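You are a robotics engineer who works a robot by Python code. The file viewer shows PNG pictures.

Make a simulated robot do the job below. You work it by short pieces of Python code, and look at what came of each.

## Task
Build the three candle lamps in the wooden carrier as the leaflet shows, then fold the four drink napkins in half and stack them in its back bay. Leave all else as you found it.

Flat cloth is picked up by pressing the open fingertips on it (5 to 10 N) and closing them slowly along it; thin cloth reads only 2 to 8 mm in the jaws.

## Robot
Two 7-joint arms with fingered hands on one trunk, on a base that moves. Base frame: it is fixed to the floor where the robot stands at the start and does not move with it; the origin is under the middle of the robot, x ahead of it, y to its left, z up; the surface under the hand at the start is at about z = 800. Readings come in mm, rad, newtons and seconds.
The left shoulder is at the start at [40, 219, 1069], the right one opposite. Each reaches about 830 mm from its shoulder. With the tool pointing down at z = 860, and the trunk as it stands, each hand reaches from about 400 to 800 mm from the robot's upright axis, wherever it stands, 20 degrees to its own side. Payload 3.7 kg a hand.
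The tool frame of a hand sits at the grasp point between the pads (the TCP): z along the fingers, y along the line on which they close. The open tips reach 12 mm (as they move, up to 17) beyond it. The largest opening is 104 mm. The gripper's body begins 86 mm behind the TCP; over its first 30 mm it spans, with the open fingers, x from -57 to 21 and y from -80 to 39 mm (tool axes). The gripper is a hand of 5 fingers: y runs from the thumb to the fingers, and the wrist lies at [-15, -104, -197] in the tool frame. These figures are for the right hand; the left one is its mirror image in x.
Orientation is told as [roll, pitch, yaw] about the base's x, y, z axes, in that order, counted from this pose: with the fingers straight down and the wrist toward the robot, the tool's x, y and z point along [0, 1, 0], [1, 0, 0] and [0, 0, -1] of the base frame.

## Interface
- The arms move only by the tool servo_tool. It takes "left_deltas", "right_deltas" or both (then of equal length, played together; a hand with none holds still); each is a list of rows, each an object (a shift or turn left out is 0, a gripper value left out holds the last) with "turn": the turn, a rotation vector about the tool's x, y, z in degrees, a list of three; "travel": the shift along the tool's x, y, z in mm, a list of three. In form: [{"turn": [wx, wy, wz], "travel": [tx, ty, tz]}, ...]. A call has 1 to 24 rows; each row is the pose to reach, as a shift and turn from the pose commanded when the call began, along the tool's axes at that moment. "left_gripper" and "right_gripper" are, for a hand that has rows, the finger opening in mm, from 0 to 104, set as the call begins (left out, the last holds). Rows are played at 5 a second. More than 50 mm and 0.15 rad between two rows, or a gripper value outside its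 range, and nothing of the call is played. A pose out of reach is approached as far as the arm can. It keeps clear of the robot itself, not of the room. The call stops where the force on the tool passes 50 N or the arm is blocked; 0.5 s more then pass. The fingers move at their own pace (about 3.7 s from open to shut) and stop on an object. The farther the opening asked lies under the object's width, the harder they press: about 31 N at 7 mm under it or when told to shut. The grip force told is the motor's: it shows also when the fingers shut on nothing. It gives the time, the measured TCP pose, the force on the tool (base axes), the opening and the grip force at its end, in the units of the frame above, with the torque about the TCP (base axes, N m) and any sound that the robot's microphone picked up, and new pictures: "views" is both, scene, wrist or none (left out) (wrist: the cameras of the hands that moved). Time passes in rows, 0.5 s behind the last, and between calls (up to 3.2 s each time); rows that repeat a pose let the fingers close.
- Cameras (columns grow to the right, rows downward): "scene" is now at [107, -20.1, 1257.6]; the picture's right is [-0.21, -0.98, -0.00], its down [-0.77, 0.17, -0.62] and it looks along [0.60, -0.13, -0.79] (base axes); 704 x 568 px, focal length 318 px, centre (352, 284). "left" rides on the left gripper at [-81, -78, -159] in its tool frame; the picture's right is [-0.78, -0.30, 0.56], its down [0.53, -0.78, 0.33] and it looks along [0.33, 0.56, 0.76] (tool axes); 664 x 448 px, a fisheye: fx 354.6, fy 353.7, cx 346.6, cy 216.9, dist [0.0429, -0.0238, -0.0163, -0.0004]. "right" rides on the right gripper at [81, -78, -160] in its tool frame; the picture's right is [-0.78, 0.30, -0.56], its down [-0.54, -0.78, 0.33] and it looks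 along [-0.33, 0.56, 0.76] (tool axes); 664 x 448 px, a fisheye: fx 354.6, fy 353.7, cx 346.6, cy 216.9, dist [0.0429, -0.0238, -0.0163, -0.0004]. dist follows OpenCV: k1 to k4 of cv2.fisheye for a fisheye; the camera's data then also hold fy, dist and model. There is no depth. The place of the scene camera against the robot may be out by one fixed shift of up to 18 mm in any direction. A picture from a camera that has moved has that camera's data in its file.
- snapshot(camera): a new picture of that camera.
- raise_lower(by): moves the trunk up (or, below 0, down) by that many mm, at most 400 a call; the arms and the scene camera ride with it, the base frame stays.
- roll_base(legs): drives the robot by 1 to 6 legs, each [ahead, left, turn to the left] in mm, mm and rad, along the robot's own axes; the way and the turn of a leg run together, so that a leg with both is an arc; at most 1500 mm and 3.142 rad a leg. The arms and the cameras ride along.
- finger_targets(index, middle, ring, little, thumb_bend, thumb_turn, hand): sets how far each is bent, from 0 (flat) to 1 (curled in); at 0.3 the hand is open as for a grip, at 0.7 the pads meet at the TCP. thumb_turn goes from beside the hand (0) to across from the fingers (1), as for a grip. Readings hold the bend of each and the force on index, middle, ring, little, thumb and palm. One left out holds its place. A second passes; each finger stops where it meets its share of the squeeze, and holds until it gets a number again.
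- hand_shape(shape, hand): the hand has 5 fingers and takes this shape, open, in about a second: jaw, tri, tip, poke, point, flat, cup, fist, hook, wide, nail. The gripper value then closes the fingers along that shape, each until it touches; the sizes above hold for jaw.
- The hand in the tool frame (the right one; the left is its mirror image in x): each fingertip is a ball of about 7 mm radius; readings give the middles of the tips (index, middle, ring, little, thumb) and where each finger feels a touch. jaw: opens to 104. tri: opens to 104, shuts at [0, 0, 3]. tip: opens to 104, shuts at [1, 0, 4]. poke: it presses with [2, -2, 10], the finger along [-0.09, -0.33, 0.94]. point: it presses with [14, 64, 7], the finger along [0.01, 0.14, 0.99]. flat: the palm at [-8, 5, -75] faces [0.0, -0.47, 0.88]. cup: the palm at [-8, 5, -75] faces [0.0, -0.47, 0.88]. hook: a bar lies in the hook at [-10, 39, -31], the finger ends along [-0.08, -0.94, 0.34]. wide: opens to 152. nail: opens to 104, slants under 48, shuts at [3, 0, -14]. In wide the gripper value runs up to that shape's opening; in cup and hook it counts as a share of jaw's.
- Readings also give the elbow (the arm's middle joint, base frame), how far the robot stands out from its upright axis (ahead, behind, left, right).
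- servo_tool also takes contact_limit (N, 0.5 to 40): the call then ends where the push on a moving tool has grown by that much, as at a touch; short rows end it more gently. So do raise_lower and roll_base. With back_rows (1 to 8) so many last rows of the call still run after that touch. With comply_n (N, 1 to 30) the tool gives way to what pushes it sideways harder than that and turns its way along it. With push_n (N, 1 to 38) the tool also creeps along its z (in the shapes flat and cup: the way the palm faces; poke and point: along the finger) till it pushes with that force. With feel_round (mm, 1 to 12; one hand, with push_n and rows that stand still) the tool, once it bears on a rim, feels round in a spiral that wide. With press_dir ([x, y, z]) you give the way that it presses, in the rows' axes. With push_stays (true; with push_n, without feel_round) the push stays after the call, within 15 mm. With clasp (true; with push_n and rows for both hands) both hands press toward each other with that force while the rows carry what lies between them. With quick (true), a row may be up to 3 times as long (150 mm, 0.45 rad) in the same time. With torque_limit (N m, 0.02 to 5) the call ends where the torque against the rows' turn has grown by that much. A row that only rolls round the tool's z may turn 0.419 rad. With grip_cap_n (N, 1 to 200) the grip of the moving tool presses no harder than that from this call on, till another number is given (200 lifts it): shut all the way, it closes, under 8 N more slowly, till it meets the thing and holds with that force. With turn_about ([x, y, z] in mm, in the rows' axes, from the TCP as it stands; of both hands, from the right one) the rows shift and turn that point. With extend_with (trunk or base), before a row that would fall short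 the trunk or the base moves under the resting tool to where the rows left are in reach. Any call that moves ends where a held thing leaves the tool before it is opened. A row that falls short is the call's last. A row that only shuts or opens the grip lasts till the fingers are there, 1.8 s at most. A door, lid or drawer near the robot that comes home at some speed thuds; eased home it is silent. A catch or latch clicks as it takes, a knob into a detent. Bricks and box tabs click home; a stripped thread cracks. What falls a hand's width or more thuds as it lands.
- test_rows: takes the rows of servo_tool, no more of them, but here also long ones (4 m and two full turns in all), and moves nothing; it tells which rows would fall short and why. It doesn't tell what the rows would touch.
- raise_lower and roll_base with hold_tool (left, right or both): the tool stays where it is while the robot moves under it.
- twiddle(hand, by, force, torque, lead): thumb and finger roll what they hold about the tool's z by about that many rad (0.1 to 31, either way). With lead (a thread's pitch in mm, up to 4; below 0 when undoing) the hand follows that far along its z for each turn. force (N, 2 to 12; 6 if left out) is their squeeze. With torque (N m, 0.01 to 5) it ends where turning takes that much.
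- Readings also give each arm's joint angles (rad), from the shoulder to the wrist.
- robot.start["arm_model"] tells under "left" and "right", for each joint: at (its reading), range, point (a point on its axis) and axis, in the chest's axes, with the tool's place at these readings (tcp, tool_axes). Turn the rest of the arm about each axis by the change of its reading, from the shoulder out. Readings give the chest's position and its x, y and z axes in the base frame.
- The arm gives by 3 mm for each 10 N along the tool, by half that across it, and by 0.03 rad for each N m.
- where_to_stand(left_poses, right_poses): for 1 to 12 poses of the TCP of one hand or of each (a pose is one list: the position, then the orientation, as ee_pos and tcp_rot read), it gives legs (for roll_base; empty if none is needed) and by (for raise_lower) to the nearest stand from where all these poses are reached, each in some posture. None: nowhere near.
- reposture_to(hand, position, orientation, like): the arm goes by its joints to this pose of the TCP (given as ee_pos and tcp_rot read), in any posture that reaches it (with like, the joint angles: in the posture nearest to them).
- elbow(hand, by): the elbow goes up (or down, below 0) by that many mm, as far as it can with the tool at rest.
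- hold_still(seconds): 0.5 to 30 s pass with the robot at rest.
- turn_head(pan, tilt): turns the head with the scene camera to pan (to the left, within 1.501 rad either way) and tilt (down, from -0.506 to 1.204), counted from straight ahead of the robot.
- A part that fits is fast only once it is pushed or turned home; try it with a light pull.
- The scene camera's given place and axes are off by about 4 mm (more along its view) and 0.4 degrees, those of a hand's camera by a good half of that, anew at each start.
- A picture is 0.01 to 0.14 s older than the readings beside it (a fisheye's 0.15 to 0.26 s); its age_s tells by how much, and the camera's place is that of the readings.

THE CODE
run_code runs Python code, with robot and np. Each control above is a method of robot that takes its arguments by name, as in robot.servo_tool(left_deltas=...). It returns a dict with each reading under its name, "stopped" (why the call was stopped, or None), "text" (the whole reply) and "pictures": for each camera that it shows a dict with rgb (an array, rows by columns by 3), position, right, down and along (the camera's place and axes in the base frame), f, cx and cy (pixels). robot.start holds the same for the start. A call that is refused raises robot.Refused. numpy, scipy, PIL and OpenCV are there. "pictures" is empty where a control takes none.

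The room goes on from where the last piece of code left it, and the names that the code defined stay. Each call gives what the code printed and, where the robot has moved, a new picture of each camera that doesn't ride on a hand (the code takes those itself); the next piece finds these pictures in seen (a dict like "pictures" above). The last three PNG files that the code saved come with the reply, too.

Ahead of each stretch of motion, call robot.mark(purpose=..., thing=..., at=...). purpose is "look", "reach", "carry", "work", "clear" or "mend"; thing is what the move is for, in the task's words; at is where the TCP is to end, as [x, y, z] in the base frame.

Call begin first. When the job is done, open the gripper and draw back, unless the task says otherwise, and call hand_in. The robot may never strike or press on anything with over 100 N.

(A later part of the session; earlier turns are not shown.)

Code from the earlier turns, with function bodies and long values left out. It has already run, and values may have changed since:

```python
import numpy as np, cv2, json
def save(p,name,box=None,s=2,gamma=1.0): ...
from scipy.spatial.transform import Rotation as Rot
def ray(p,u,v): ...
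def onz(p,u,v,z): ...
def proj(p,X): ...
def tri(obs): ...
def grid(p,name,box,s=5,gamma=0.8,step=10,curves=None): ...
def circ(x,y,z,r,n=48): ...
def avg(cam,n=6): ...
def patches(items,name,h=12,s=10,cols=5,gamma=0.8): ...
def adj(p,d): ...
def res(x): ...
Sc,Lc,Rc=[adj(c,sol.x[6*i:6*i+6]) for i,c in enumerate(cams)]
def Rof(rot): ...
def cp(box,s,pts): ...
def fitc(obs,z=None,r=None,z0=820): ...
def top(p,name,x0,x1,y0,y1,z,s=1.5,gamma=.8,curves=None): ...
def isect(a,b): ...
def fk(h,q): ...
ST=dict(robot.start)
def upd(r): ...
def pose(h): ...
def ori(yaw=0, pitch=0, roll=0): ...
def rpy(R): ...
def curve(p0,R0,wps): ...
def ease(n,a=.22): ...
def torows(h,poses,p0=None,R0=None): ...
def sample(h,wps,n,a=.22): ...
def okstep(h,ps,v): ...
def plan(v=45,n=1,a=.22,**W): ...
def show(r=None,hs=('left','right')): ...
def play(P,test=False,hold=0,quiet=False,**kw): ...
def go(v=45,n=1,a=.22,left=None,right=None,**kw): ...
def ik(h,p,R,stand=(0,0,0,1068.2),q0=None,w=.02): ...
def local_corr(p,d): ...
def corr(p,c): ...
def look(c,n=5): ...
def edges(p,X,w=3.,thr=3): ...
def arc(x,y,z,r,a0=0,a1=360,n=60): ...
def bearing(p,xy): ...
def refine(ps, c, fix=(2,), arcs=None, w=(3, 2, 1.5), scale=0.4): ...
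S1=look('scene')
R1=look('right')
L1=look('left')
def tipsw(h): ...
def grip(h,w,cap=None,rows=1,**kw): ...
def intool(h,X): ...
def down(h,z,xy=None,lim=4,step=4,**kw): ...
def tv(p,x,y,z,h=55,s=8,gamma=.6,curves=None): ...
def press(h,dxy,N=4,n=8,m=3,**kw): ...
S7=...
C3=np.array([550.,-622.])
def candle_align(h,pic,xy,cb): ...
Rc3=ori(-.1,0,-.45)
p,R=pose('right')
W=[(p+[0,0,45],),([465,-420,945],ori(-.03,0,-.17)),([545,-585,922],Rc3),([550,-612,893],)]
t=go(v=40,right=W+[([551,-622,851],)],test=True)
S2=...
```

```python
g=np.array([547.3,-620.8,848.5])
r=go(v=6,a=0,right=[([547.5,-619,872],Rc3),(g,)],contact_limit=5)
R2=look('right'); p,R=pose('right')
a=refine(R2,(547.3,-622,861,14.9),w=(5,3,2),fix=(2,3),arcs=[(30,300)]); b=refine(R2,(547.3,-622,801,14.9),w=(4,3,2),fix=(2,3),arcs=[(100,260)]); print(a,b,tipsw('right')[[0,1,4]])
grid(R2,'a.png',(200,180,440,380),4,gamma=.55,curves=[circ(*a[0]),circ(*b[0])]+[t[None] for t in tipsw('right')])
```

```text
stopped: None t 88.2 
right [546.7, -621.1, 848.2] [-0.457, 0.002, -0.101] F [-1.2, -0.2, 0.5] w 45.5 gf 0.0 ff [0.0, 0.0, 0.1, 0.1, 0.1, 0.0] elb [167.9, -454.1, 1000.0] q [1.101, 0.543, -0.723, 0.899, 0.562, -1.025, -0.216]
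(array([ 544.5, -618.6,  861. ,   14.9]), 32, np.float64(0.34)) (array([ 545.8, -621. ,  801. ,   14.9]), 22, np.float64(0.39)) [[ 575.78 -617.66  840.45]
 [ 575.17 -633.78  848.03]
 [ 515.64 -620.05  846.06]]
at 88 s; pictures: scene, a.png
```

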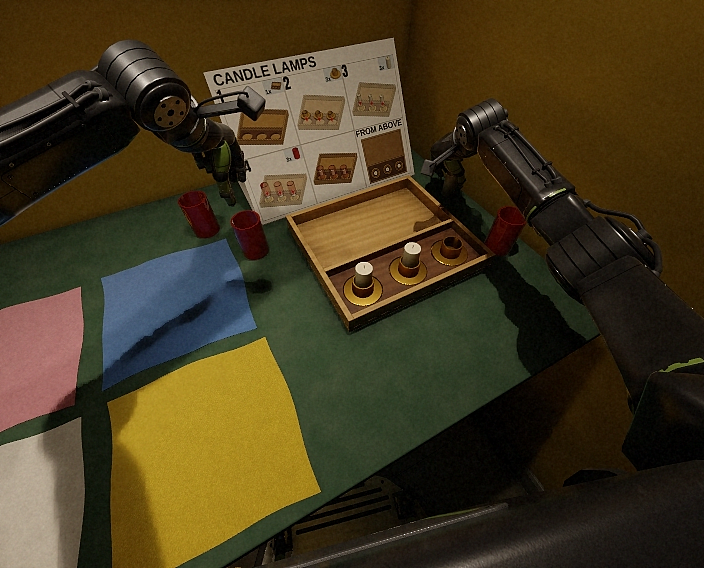

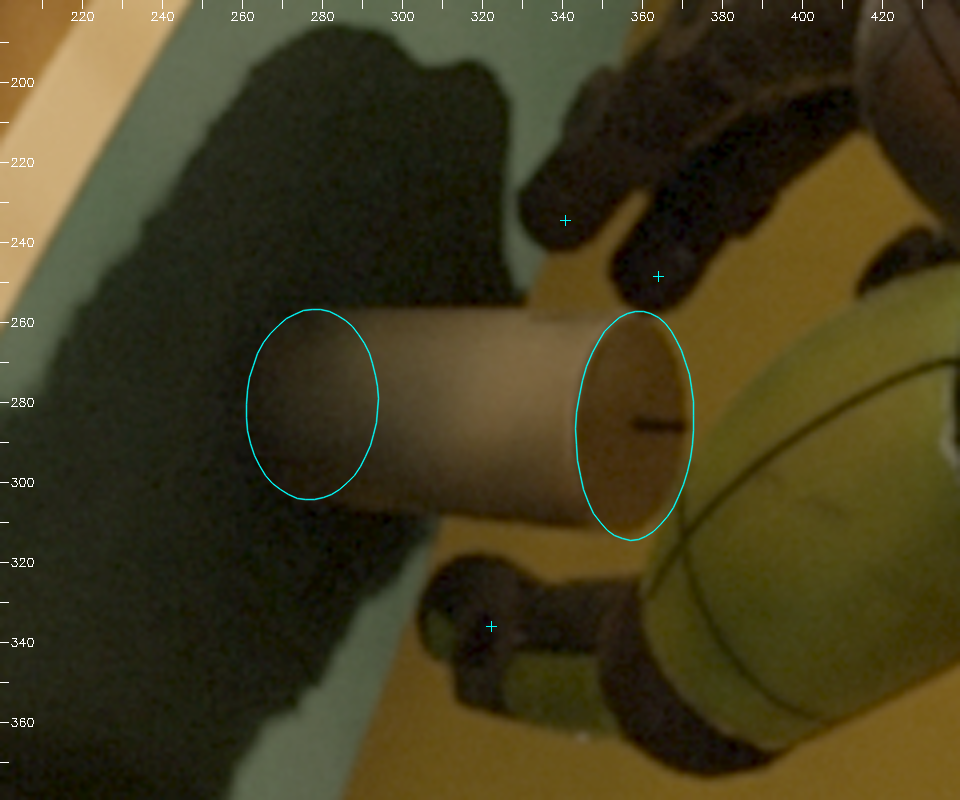

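```python
p,R=pose('right')
r=play({'right':[(p+[-.5,2,0],R)]*5},right_gripper=0,grip_cap_n=11); print(ST['right_fingertips'])
R3=look('right'); p,R=pose('right')
a=refine(R3,(546,-619.5,861,14.9),w=(6,3,1.5),fix=(2,3),arcs=[(30,300)]); b=refine(R3,(546,-621,801,14.9),w=(5,2,1.5),fix=(2,3),arcs=[(100,260)]); offc=intool('right',b[0]); print(a,b,intool('right',a[0]),offc)
grid(R3,'a.png',(200,180,440,380),4,gamma=.55,curves=[circ(*a[0]),circ(*b[0])]+[t[None] for t in tipsw('right')])
if ST['right_gripper_width']>12 and ST['right_grip_force']>5:
    Rs=Rc3; g=np.array([386.,-468.8,858])-Rs@offc
    robot.mark(purpose='carry',thing='candle',at=[g[0],g[1],871])
    W=[(p+[0,6,50],),([470,-540,928],),(g+[3,-3,10],Rs),(g,)]
    t=go(v=32,right=W,test=True)
    if 'fall short' not in t['text']:
        r=go(v=32,right=W)
        R4=look('right'); S4=look('scene'); p,R=pose('right')
        a,b,c,d=candle_align('right',R4,(386,-468.8),p+R@offc)
        grid(R4,'b.png',(190,210,400,370),5,gamma=.55,curves=[circ(*x) for x in(a,b,c,d)])
        grid(S4,'c.png',(410,180,500,280),9,gamma=.6,curves=[circ(*x) for x in(a,b,d)])
```

```text
stopped: None t 89.7 
right [546.9, -619.7, 847.8] [-0.457, 0.002, -0.101] F [-1.4, -0.1, 0.4] w 24.4 gf 7.5 ff [2.1, 1.5, 0.0, 0.1, 3.7, 0.0] elb [168.1, -454.0, 999.1] q [1.1, 0.543, -0.724, 0.904, 0.559, -1.026, -0.211]
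[[7.6, 19.2, 3.9], [-9.5, 17.4, 3.7], [-24.4, -6.6, -56.0], [-35.9, -8.9, -61.9], [0.4, -21.3, 2.0]]
(array([ 548.4, -621.4,  861. ,   14.9]), 28, np.float64(0.14)) (array([ 546.8, -622.2,  801. ,   14.9]), 22, np.float64(0.32)) [ -7.2   1.6 -11.2] [18.4  0.2 43.1]
13 rows: every row is in reach
right fingertips at the last pose, as now bent (base frame): [[405.0, -462.0, 898.0], [403.0, -478.0, 906.0], [379.0, -463.0, 967.0], [377.0, -471.0, 977.0], [365.0, -465.0, 903.0]]
stopped: None t 92.8 
right [385.3, -466.2, 905.4] [-0.447, 0.0, -0.1] F [-1.1, 0.2, 0.0] w 23.3 gf 11.0 ff [5.1, 3.8, 0.0, 0.1, 9.1, 0.1] elb [43.8, -504.2, 978.0] q [0.782, 0.904, -0.653, 2.075, 0.572, -1.606, 0.319]
foot (array([ 386.3, -469.5,  858.6,   14.9]), 27, np.float64(0.14)) base (array([ 385.6, -469.1,  820.3,   36. ]), 35, np.float64(0.19)) socket foot (array([ 385. , -468.2,  820.5,   19.2]), 22, np.float64(0.2)) rim (array([ 385.1, -469.5,  846. ,   16.7]), 25, np.float64(0.19))
at 93 s; pictures: scene, a.png, b.png, c.png
```

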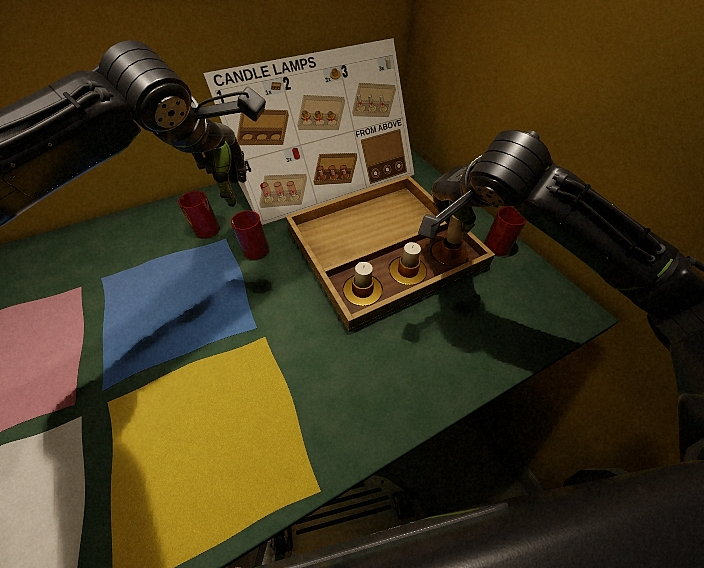

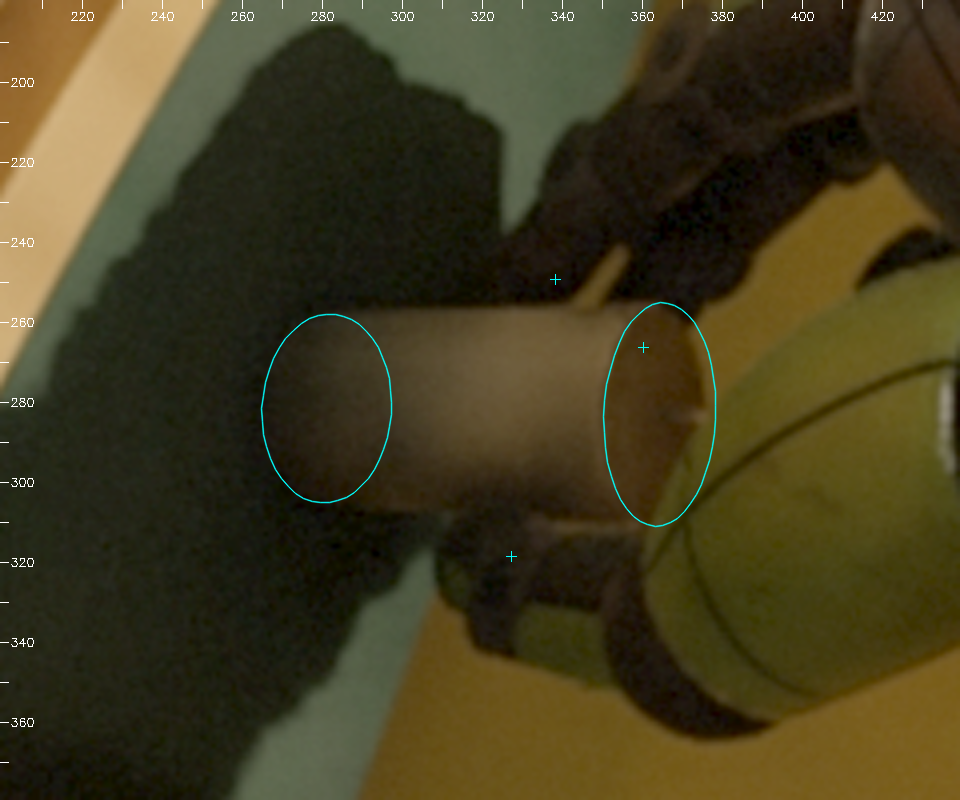

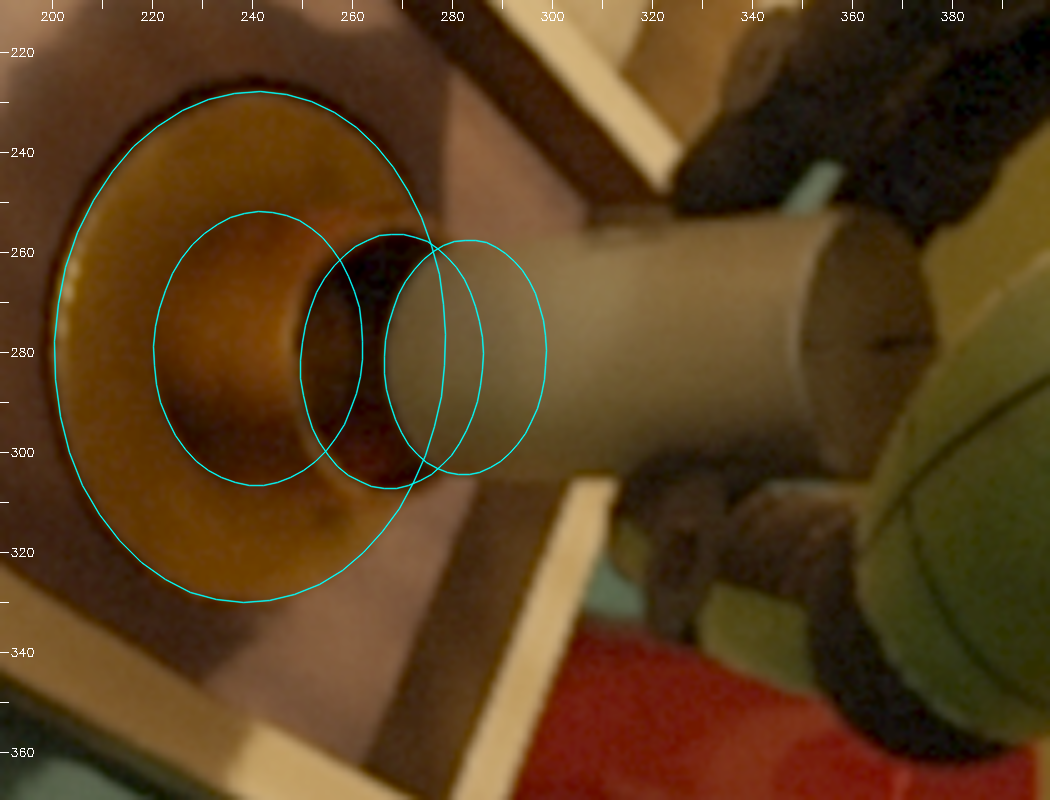

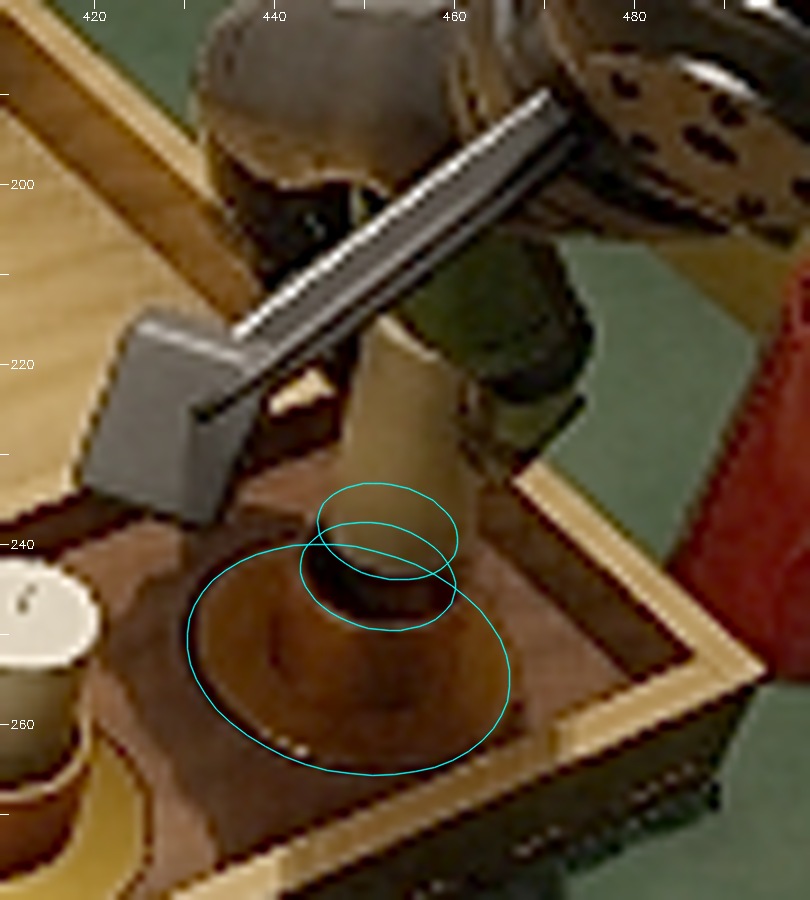

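```python
t_=refine(R4,(389,-468,a[2]+60,14.9),w=(5,3,1.5),fix=(2,3),arcs=[(30,300)]); print(t_)
ax=np.array(t_[0][:3])-a[:3]; ax/=np.linalg.norm(ax); rv=np.cross(ax,[0,0,1]); print('lean deg',np.degrees(rv))
if np.linalg.norm(rv)>.12: rv*=0
Q=Rot.from_rotvec(rv*.9).as_matrix()
p,R=pose('right'); foot=np.array(a[:3]); tgt=np.array([385.4,-469.2,foot[2]])
p1=tgt+Q@(p-foot); R1_=Q@R
ps=[(p+(p1-p)*u-[0,0,4*u],Rot.from_rotvec(rv*.9*u).as_matrix()@R) for u in(.5,1)]+[(p1-[0,0,z],R1_) for z in np.arange(8.5,44,4.5)]
r=play({'right':ps},contact_limit=4)
R5=look('right'); S5=look('scene')
grid(R5,'a.png',(220,200,420,380),4,gamma=.55); grid(S5,'b.png',(410,190,500,290),7,gamma=.6)
```

```text
(array([ 388.1, -466.8,  918.6,   14.9]), 34, np.float64(0.28))
lean deg [ 2.57 -1.72  0.  ]
stopped: None t 95.1 
right [383.3, -467.5, 868.1] [-0.407, -0.025, -0.099] F [-0.2, -0.5, 2.7] w 24.2 gf 11.4 ff [6.0, 4.0, 0.0, 0.0, 9.8, 0.0] elb [22.0, -502.1, 966.9] q [0.663, 0.934, -0.642, 2.065, 0.534, -1.47, 0.36]
at 95 s; pictures: scene, a.png, b.png
```

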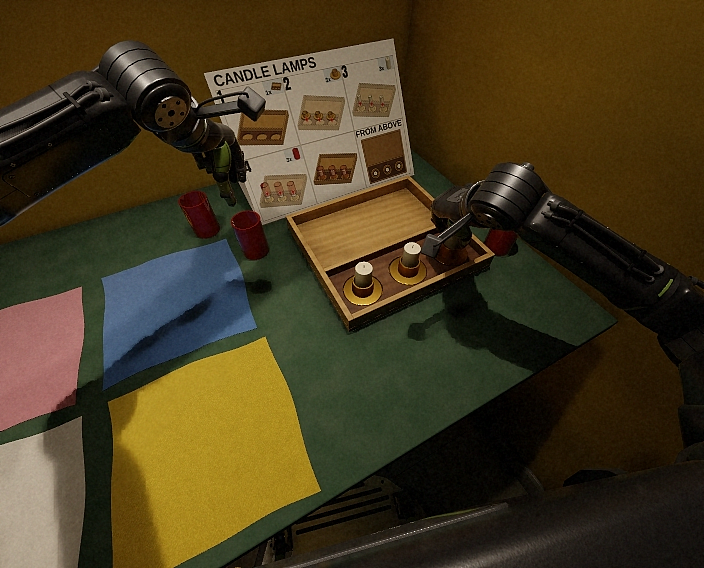

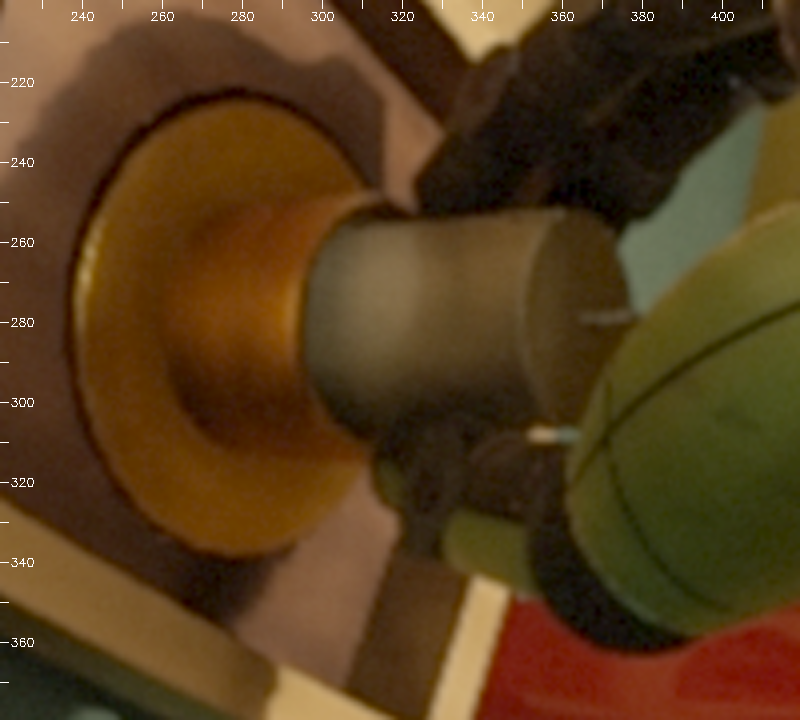

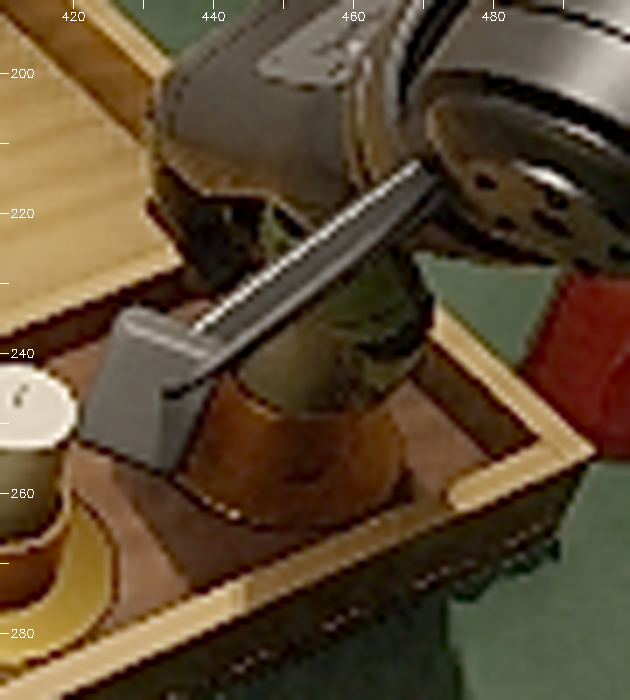

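```python
print(refine(S2,(356,-586,887,26.5),w=(3,2,1.5)),refine(S7,(356,-586,887,26.5),w=(3,2,1.5)),refine(R1,(356,-586,801,27),w=(4,2,1.5),fix=(2,3),arcs=[(120,240)]))
G3=np.array([354.,-584.])
robot.mark(purpose='clear',thing='candle',at=[383,-467,915])
r=grip('right',46)
Rg3=ori(-.1,0,-.25)
robot.mark(purpose='reach',thing='red glass',at=[355,-583,872])
p,R=pose('right')
W=[(p+[0,0,45],),([370,-525,935],ori(-.1,0,-.33)),([355,-581,912],Rg3)]
r=go(v=30,right=W,right_gripper=76)
R2=look('right')
a=refine(R2,(*G3,887,27.3),w=(8,4,2),fix=(2,3)); b=refine(R2,(*G3,801,27.3),w=(6,3,2),fix=(2,3),arcs=[(100,260)]); print(a,b)
grid(R2,'a.png',(160,160,460,400),4,gamma=.55,curves=[circ(*a[0]),circ(*b[0])]+[t[None] for t in tipsw('right')])
```

```text
(array([ 353.9, -585.7,  887. ,   24.9]), 53, np.float64(0.57)) (array([ 352.1, -586.4,  887. ,   26.4]), 53, np.float64(0.66)) (array([ 354.9, -583.3,  801. ,   27. ]), 20, np.float64(0.04))
stopped: None t 96.6 
right [383.6, -467.4, 865.4] [-0.403, -0.019, -0.099] F [-1.0, -0.1, 0.2] w 46.2 gf 0.0 ff [0.0, 0.0, 0.0, 0.0, 0.0, 0.1] elb [21.8, -502.0, 966.0] q [0.663, 0.932, -0.646, 2.061, 0.534, -1.47, 0.36]
stopped: None t 98.7 
right [354.5, -581.1, 912.6] [-0.25, -0.003, -0.1] F [-0.6, 0.2, 0.0] w 73.9 gf 0.0 ff [0.1, 0.0, 0.0, 0.0, 0.0, 0.0] elb [-27.9, -525.9, 1019.0] q [0.658, 1.161, -0.419, 1.794, 1.007, -1.278, 0.049]
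(array([ 353.9, -584.2,  887. ,   27.3]), 42, np.float64(0.23)) (array([ 354.1, -585. ,  801. ,   27.3]), 25, np.float64(0.29))
at 99 s; pictures: scene, a.png
```

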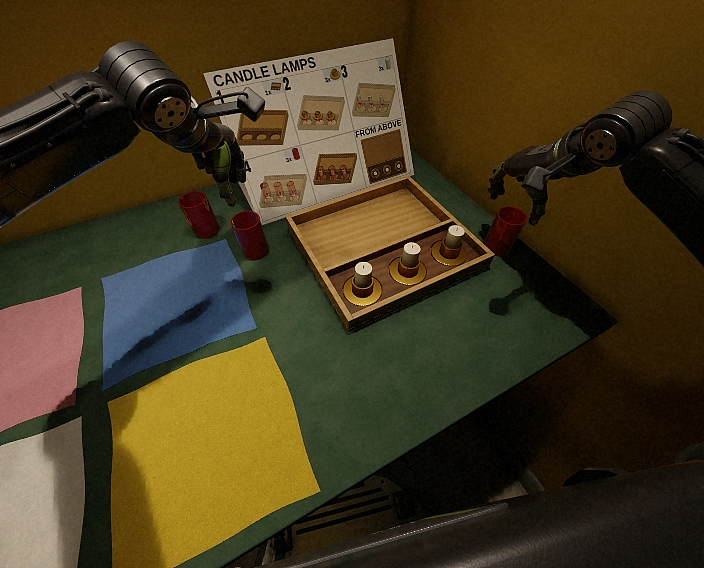

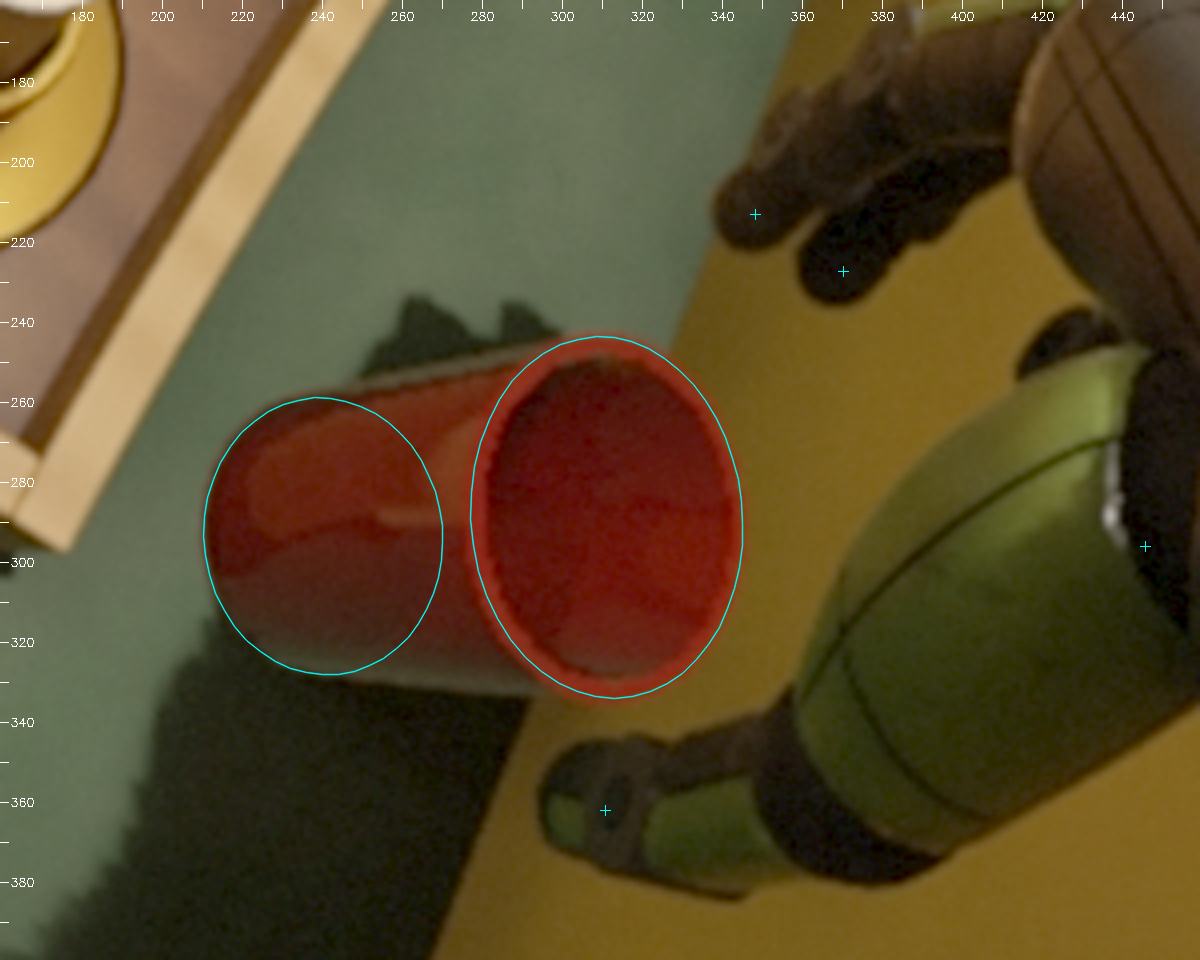

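```python
g=np.array([354.3,-583.7])
r=go(v=14,right=[([*g,890],Rg3),([*g,870],)])
r=grip('right',0,cap=13); print(ST['right_fingertips'])
R3=look('right'); p,R=pose('right')
a=refine(R3,(354,-584.6,887,27.5),w=(6,3,1.5),fix=(2,3),arcs=[(60,290)]); b=refine(R3,(354,-584.6,801,27.5),w=(5,2,1.5),fix=(2,3),arcs=[(100,260)]); offg=intool('right',b[0]); print(a,b,intool('right',a[0]),offg)
if ST['right_gripper_width']>35 and ST['right_grip_force']>5:
    g=np.array([385.6,-469.,900])-Rg3@offg
    robot.mark(purpose='carry',thing='red glass',at=[g[0],g[1],890])
    W=[(p+[0,3,70],),([368,-540,978],),(g+[-1,-6,8],Rg3),(g,)]
    t=go(v=32,right=W,test=True)
    if 'fall short' not in t['text']:
        r=go(v=32,right=W)
        R4=look('right'); S4=look('scene'); p,R=pose('right'); f=p+R@offg
        a=refine(R4,(*f,27.5),w=(5,2,1.5),fix=(2,3),arcs=[(100,260)]); t_=refine(R4,(f[0],f[1],f[2]+86,27.5),w=(6,3,1.5),fix=(2,3),arcs=[(60,290)]); b=refine(R4,(385.6,-469,820.3,36),w=(4,2,1.5),fix=(2,3),arcs=[(60,300)])
        print(f,a,t_,b)
        cv=[circ(*x[0]) for x in(a,t_,b)]
        grid(R4,'a.png',(160,190,430,380),4,gamma=.55,curves=cv); grid(S4,'b.png',(410,160,510,280),8,gamma=.6,curves=cv)
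```

```text
stopped: None t 100.2 
right [354.1, -583.8, 869.7] [-0.25, -0.003, -0.101] F [-0.7, 0.3, -0.1] w 73.9 gf 0.0 ff [0.1, 0.1, 0.1, 0.1, 0.0, 0.1] elb [-36.0, -522.0, 1008.2] q [0.559, 1.155, -0.433, 1.773, 0.958, -1.164, 0.059]
stopped: None t 102.1 
right [354.2, -583.8, 869.4] [-0.25, -0.003, -0.101] F [-0.5, 0.2, 0.0] w 47.1 gf 13.2 ff [6.4, 6.5, 0.0, 0.0, 12.7, 0.0] elb [-36.0, -522.0, 1008.2] q [0.559, 1.155, -0.435, 1.773, 0.958, -1.164, 0.059]
[[8.7, 28.5, 3.8], [-9.4, 28.8, 3.1], [-25.6, -7.1, -59.7], [-35.8, -6.4, -64.9], [-0.6, -35.1, 3.1]]
(array([ 353.2, -583.7,  887. ,   27.5]), 31, np.float64(0.34)) (array([ 353.8, -585.6,  801. ,   27.5]), 24, np.float64(0.21)) [ -4.4  -1.  -17.1] [15.1 -0.4 66.7]
9 rows: every row is in reach
right fingertips at the last pose, as now bent (base frame): [[416.0, -462.0, 962.0], [415.0, -480.0, 967.0], [379.0, -475.0, 1033.0], [378.0, -485.0, 1040.0], [352.0, -464.0, 965.0]]
stopped: None t 104.3 
right [386.6, -466.7, 968.6] [-0.25, -0.002, -0.1] F [-0.8, 0.1, -0.9] w 46.4 gf 13.1 ff [5.9, 6.6, 0.1, 0.0, 12.7, 0.0] elb [53.9, -513.9, 1008.0] q [0.927, 0.93, -0.541, 1.997, 0.88, -1.653, 0.305]
[ 386.15 -468.54  900.24] (array([ 385.8, -466.6,  900.2,   27.5]), 22, np.float64(0.28)) (array([ 385.7, -467. ,  986.2,   27.5]), 27, np.float64(0.25)) (array([ 386.4, -466.7,  820.3,   36. ]), 40, np.float64(0.28))
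at 104 s; pictures: scene, a.png, b.png
```

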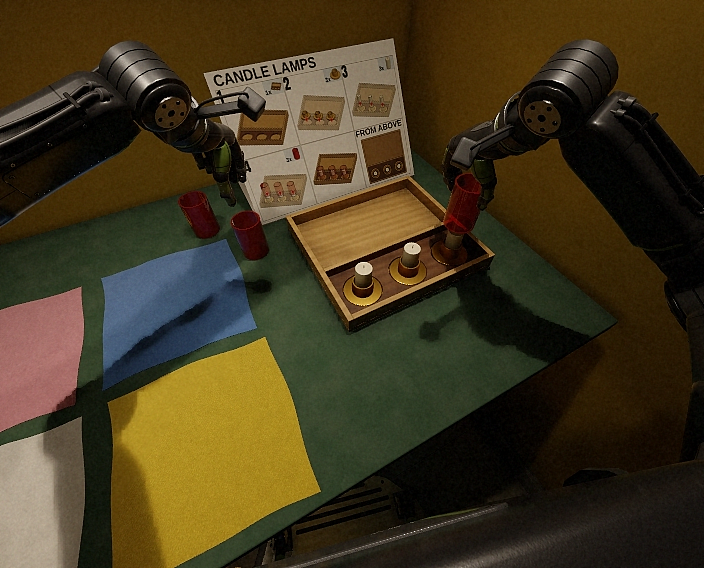

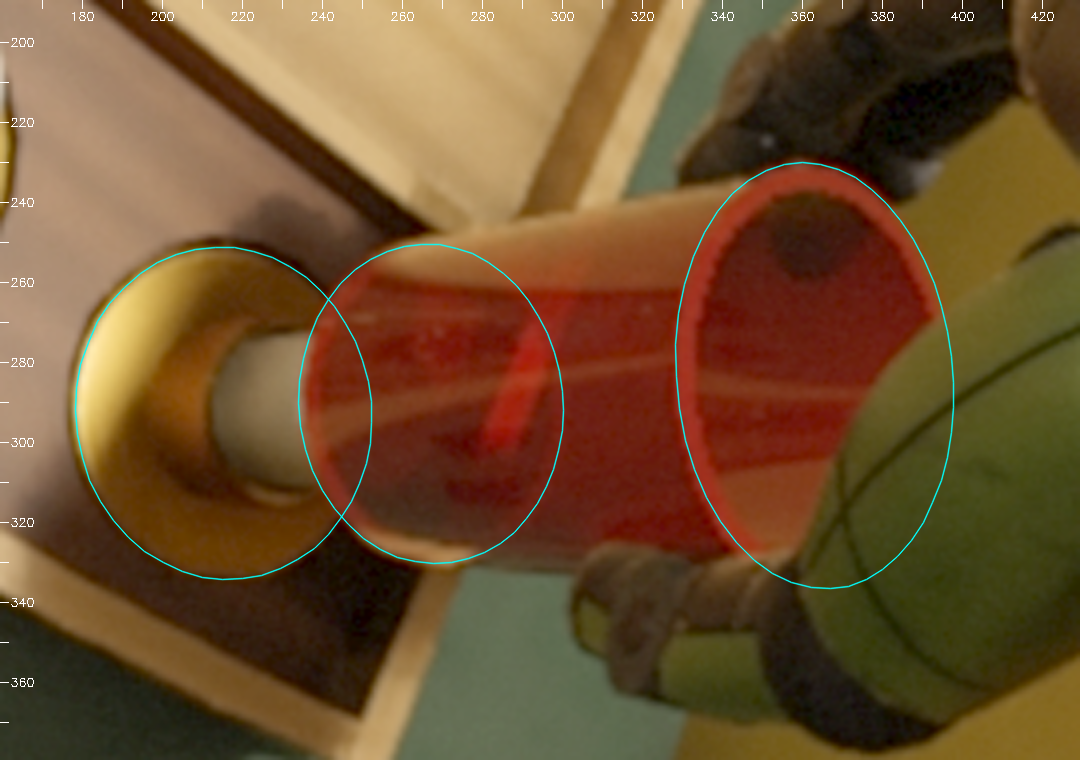

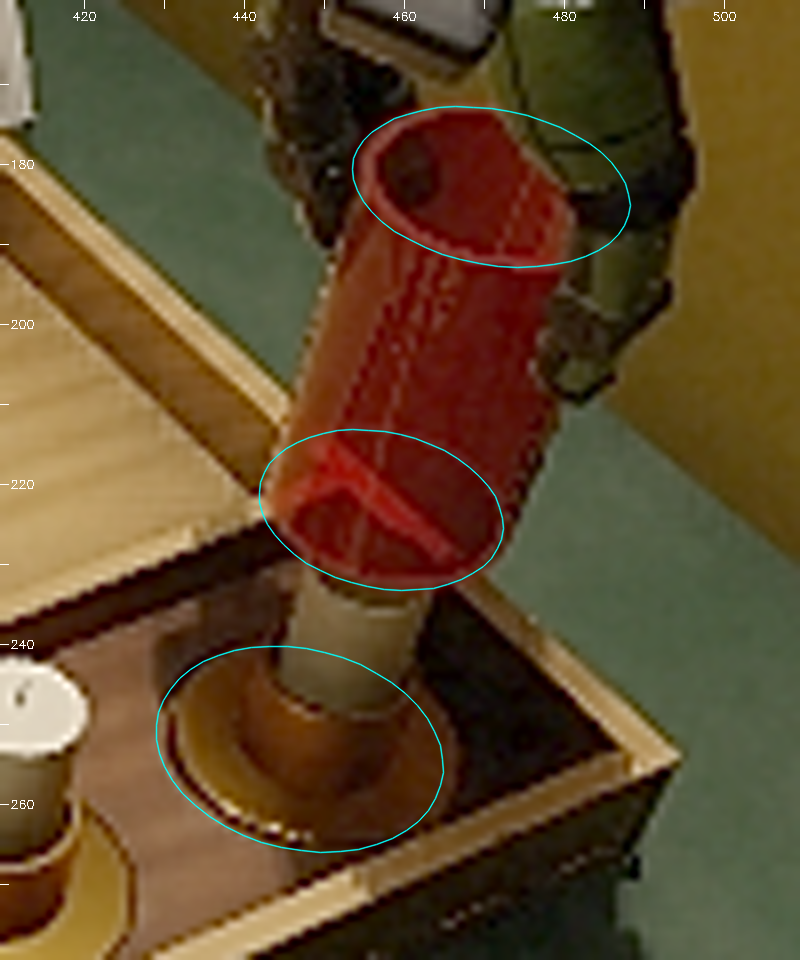

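```python
p,R=pose('right')
r=down('right',884,p[:2]+[.4,-.5],lim=4,step=5)
R5=look('right'); S5=look('scene')
grid(R5,'a.png',(200,190,430,380),4,gamma=.55); grid(S5,'b.png',(410,170,510,280),7,gamma=.6)
```

```text
stopped: stopped in row 17 (right hand): the force on the tool changed by as much as was asked; the commanded pose now lies on the row's line, as far along as the tool got t 108.4 
right [387.6, -467.7, 891.1] [-0.25, -0.002, -0.1] F [-0.7, 0.0, -0.3] w 46.4 gf 13.1 ff [6.0, 6.7, 0.1, 0.0, 12.8, 0.0] elb [25.0, -507.9, 980.9] q [0.726, 0.955, -0.574, 2.002, 0.761, -1.463, 0.335]
at 108 s; pictures: scene, a.png, b.png
```

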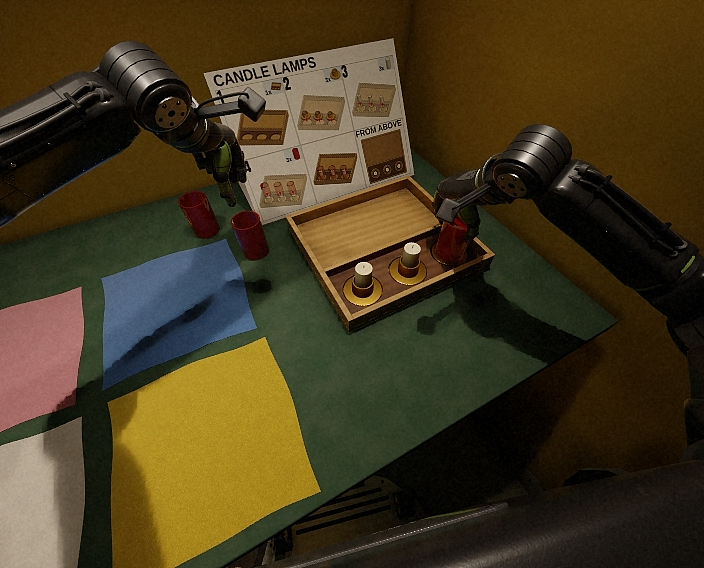

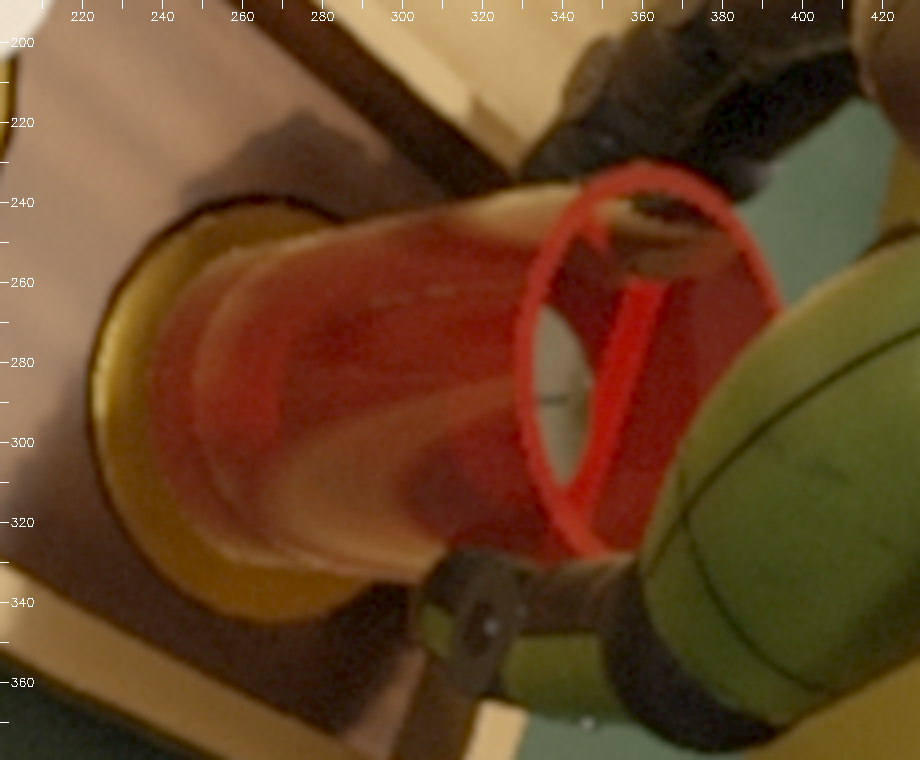

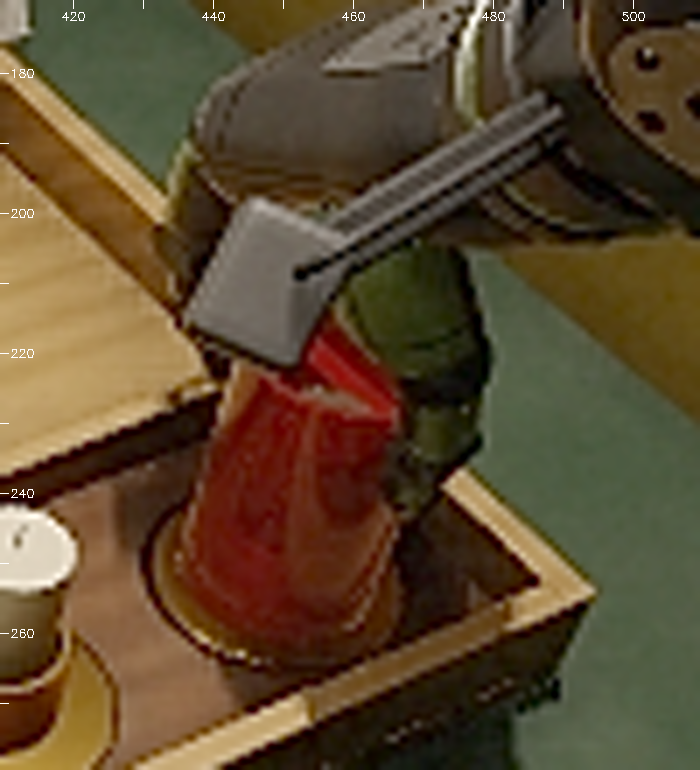

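```python
robot.mark(purpose='clear',thing='red glass',at=[388,-467,940])
r=grip('right',70)
G2=np.array([627.,-143.]); Rg2=ori(-.5)
robot.mark(purpose='reach',thing='red glass',at=[627,-143,871])
p,R=pose('right')
WR=[(p+[0,0,48],),([320,-495,950],ori(-.18,0,-.12)),([255,-515,925],ori(-.25))]
WL=[([*G2,908],Rg2)]
print(ik('right',*WR[-1],(18,-3.5,-.352,1112)))
t=go(v=35,left=WL,right=WR,test=True)
if 'fall short' not in t['text']:
    r=go(v=35,left=WL,right=WR,left_gripper=76)
    L2=look('left')
    a=refine(L2,(*G2,888,27.5),w=(8,4,2),fix=(2,3)); b=refine(L2,(*G2,802,27.5),w=(6,3,2),fix=(2,3),arcs=[(100,260)]); print(a,b)
    grid(L2,'a.png',(260,170,540,400),4,gamma=.55,curves=[circ(*a[0]),circ(*b[0])]+[t[None] for t in tipsw('left')])
```

```text
stopped: None t 109.7 
right [387.2, -468.3, 890.5] [-0.25, -0.002, -0.1] F [-0.8, 0.2, -0.3] w 69.5 gf 0.0 ff [0.0, 0.1, 0.0, 0.0, 0.1, 0.0] elb [25.0, -507.9, 980.9] q [0.724, 0.956, -0.574, 2.0, 0.761, -1.459, 0.333]
{'err': 0.0, 'q': array([ 0.13,  0.89,  0.41,  2.14,  1.03, -1.71,  0.14]), 'elbow': array([ -64., -472.,  924.]), 'wrist': array([ 150., -504., 1122.])}
8 rows: every row is in reach
left fingertips at the last pose, as now bent (base frame): [[651.0, -166.0, 904.0], [659.0, -151.0, 904.0], [633.0, -118.0, 963.0], [637.0, -108.0, 970.0], [598.0, -127.0, 905.0]]
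right fingertips at the last pose, as now bent (base frame): [[298.0, -516.0, 921.0], [293.0, -533.0, 921.0], [243.0, -536.0, 984.0], [238.0, -547.0, 987.0], [213.0, -503.0, 922.0]]
stopped: None t 112.1 
left [627.1, -143.3, 908.1] [-0.002, 0.0, -0.497] F [0.2, 0.0, 0.2] w 75.5 gf 0.1 ff [0.0, 0.0, 0.0, 0.1, 0.0, 0.1] elb [449.0, 199.8, 1086.0] q [1.466, 0.45, -1.431, 1.426, 0.974, -1.215, 0.894]
right [255.1, -513.9, 926.4] [0.0, 0.005, -0.253] F [0.2, 0.5, 0.2] w 69.5 gf 0.0 ff [0.1, 0.0, 0.0, 0.1, 0.0, 0.0] elb [-133.9, -506.0, 1199.9] q [0.323, 1.871, -0.475, 2.154, 1.426, -0.716, 0.517]
(array([ 625.7, -142.7,  888. ,   27.5]), 59, np.float64(0.18)) (array([ 626.8, -143.1,  802. ,   27.5]), 21, np.float64(0.03))
at 112 s; pictures: scene, a.png
```

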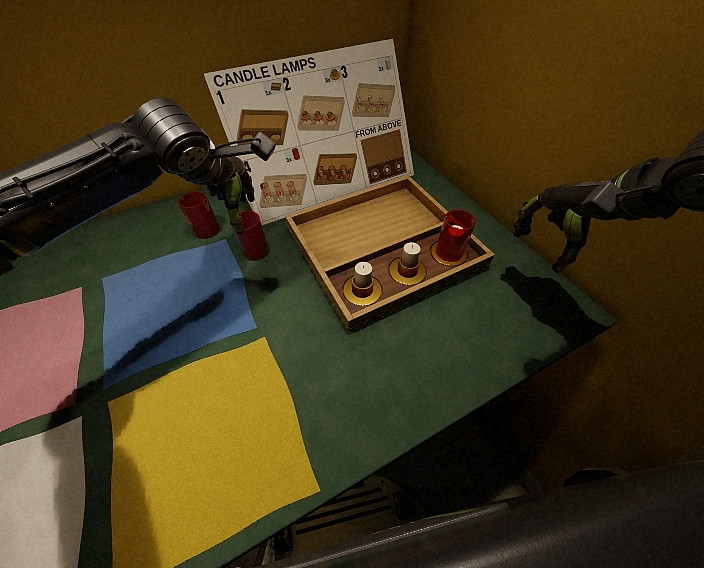

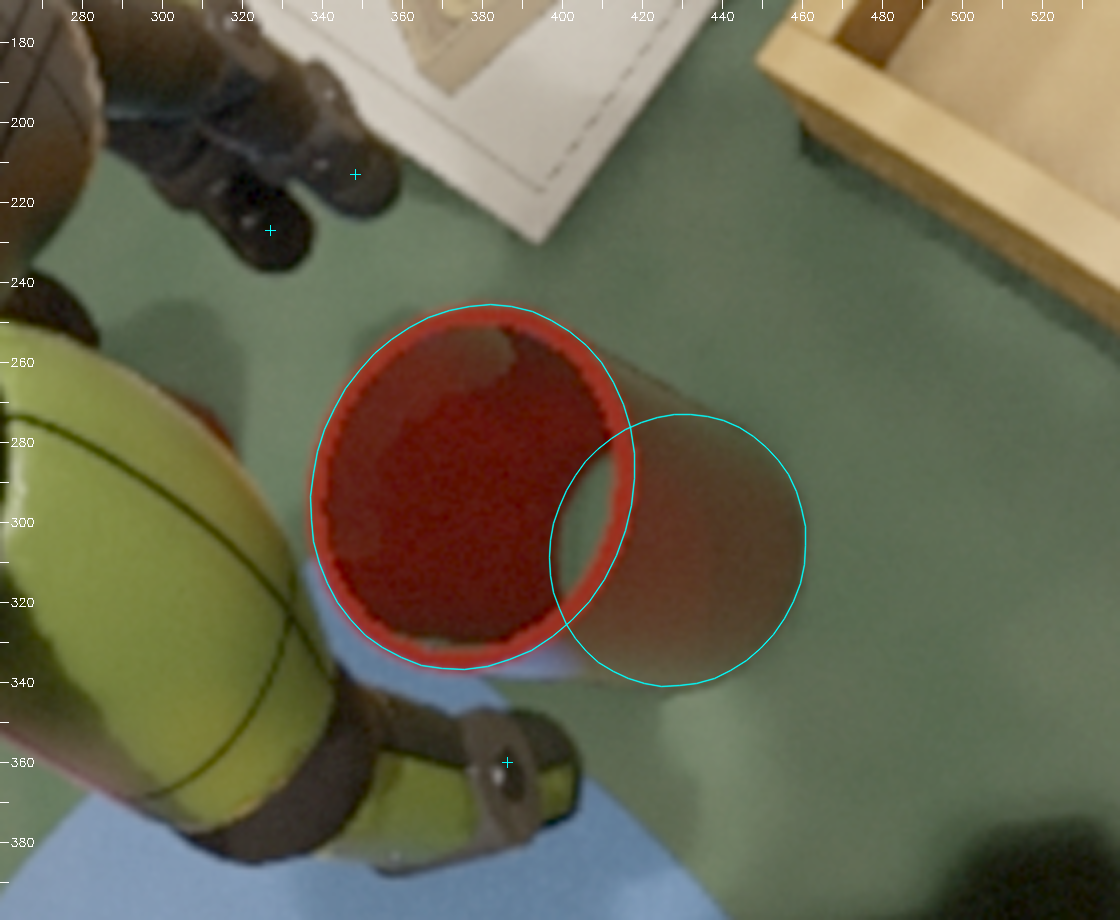

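```python
def glass_pick(h,xy,Rg):
    g=np.array(xy,float)
    r=go(v=14,**{h:[([*g,890],Rg),([*g,871],)]})
    r=grip(h,0,cap=13); print(ST[h+'_fingertips'])
    P=look(h); p,R=pose(h)
    a=refine(P,(*g,888,27.5),w=(7,3,1.5),fix=(2,3),arcs=[(60,290)]); b=refine(P,(*a[0][:2],802,27.5),w=(5,2,1.5),fix=(2,3),arcs=[(100,260)]); print(a,b,intool(h,a[0]),intool(h,b[0]))
    return intool(h,b[0])
def glass_check(h,off,xy):
    P=look(h); S4=look('scene'); p,R=pose(h); f=p+R@off
    a=refine(P,(*f,27.5),w=(5,2,1.5),fix=(2,3),arcs=[(100,260)]); t_=refine(P,(f[0],f[1],f[2]+86,27.5),w=(6,3,1.5),fix=(2,3),arcs=[(60,290)]); b=refine(P,(*xy,821.3,36),w=(4,2,1.5),fix=(2,3),arcs=[(60,300)])
    print(f,a,t_,b); cv=[circ(*x[0]) for x in(a,t_,b)]
    grid(P,'a.png',(280,190,550,390),4,gamma=.55,curves=cv); grid(S4,'b.png',(330,170,490,320),6,gamma=.6,curves=cv)
    return a[0],t_[0],b[0]
offg=glass_pick('left',(627,-143.3),Rg2)
if ST['left_gripper_width']>35 and ST['left_grip_force']>5:
    Rs=ori(-.92); g=np.array([393.3,-367.3,901])-Rs@offg; p,R=pose('left')
    robot.mark(purpose='carry',thing='red glass',at=[g[0],g[1],892])
    W=[(p+[-3,-3,60],),([520,-260,980],ori(-.72)),(g+[6,5,8],Rs),(g,)]
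    t=go(v=38,left=W,test=True)
    if 'fall short' not in t['text']:
        r=go(v=38,left=W); a,t_,b=glass_check('left',offg,(393.3,-367.3))
```

```text
stopped: None t 113.2 
left [627.1, -143.6, 871.0] [0.0, 0.0, -0.506] F [0.3, 0.0, 0.4] w 75.5 gf 0.2 ff [0.1, 0.1, 0.0, 0.1, 0.0, 0.1] elb [447.0, 200.1, 1066.2] q [1.401, 0.447, -1.449, 1.414, 0.92, -1.157, 0.902]
stopped: None t 115.5 
left [626.9, -143.9, 870.9] [0.0, 0.0, -0.506] F [0.1, -0.3, 0.5] w 47.1 gf 13.0 ff [6.6, 5.7, 0.0, 0.0, 12.2, 0.0] elb [447.0, 200.1, 1066.2] q [1.4, 0.447, -1.449, 1.414, 0.92, -1.157, 0.902]
[[-9.3, 28.9, 3.8], [9.6, 30.3, 4.0], [24.6, -6.9, -60.7], [36.0, -7.4, -66.7], [0.2, -34.4, 3.0]]
(array([ 628.4, -142.1,  888. ,   27.5]), 23, np.float64(0.3)) (array([ 626.3, -142.7,  802. ,   27.5]), 26, np.float64(0.19)) [  2.3   0.4 -17.1] [ 0.8 -1.1 68.9]
16 rows: every row is in reach
left fingertips at the last pose, as now bent (base frame): [[404.0, -397.0, 965.0], [419.0, -387.0, 965.0], [409.0, -348.0, 1030.0], [418.0, -341.0, 1036.0], [373.0, -342.0, 966.0]]
stopped: None t 119.2 
left [393.7, -369.4, 968.9] [-0.002, 0.002, -0.918] F [0.3, -0.2, -0.7] w 46.6 gf 13.3 ff [6.4, 5.7, 0.0, 0.1, 12.2, 0.0] elb [396.2, 14.1, 1149.9] q [1.688, -0.166, -1.529, 1.3, 1.15, -1.234, 0.986]
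[ 393.47 -368.01  900.  ] (array([ 392.5, -368.2,  900. ,   27.5]), 23, np.float64(0.13)) (array([ 391.8, -366.9,  986. ,   27.5]), 26, np.float64(0.18)) (array([ 390.7, -369.7,  821.3,   36. ]), 40, np.float64(0.25))
at 119 s; pictures: scene, a.png, b.png
```

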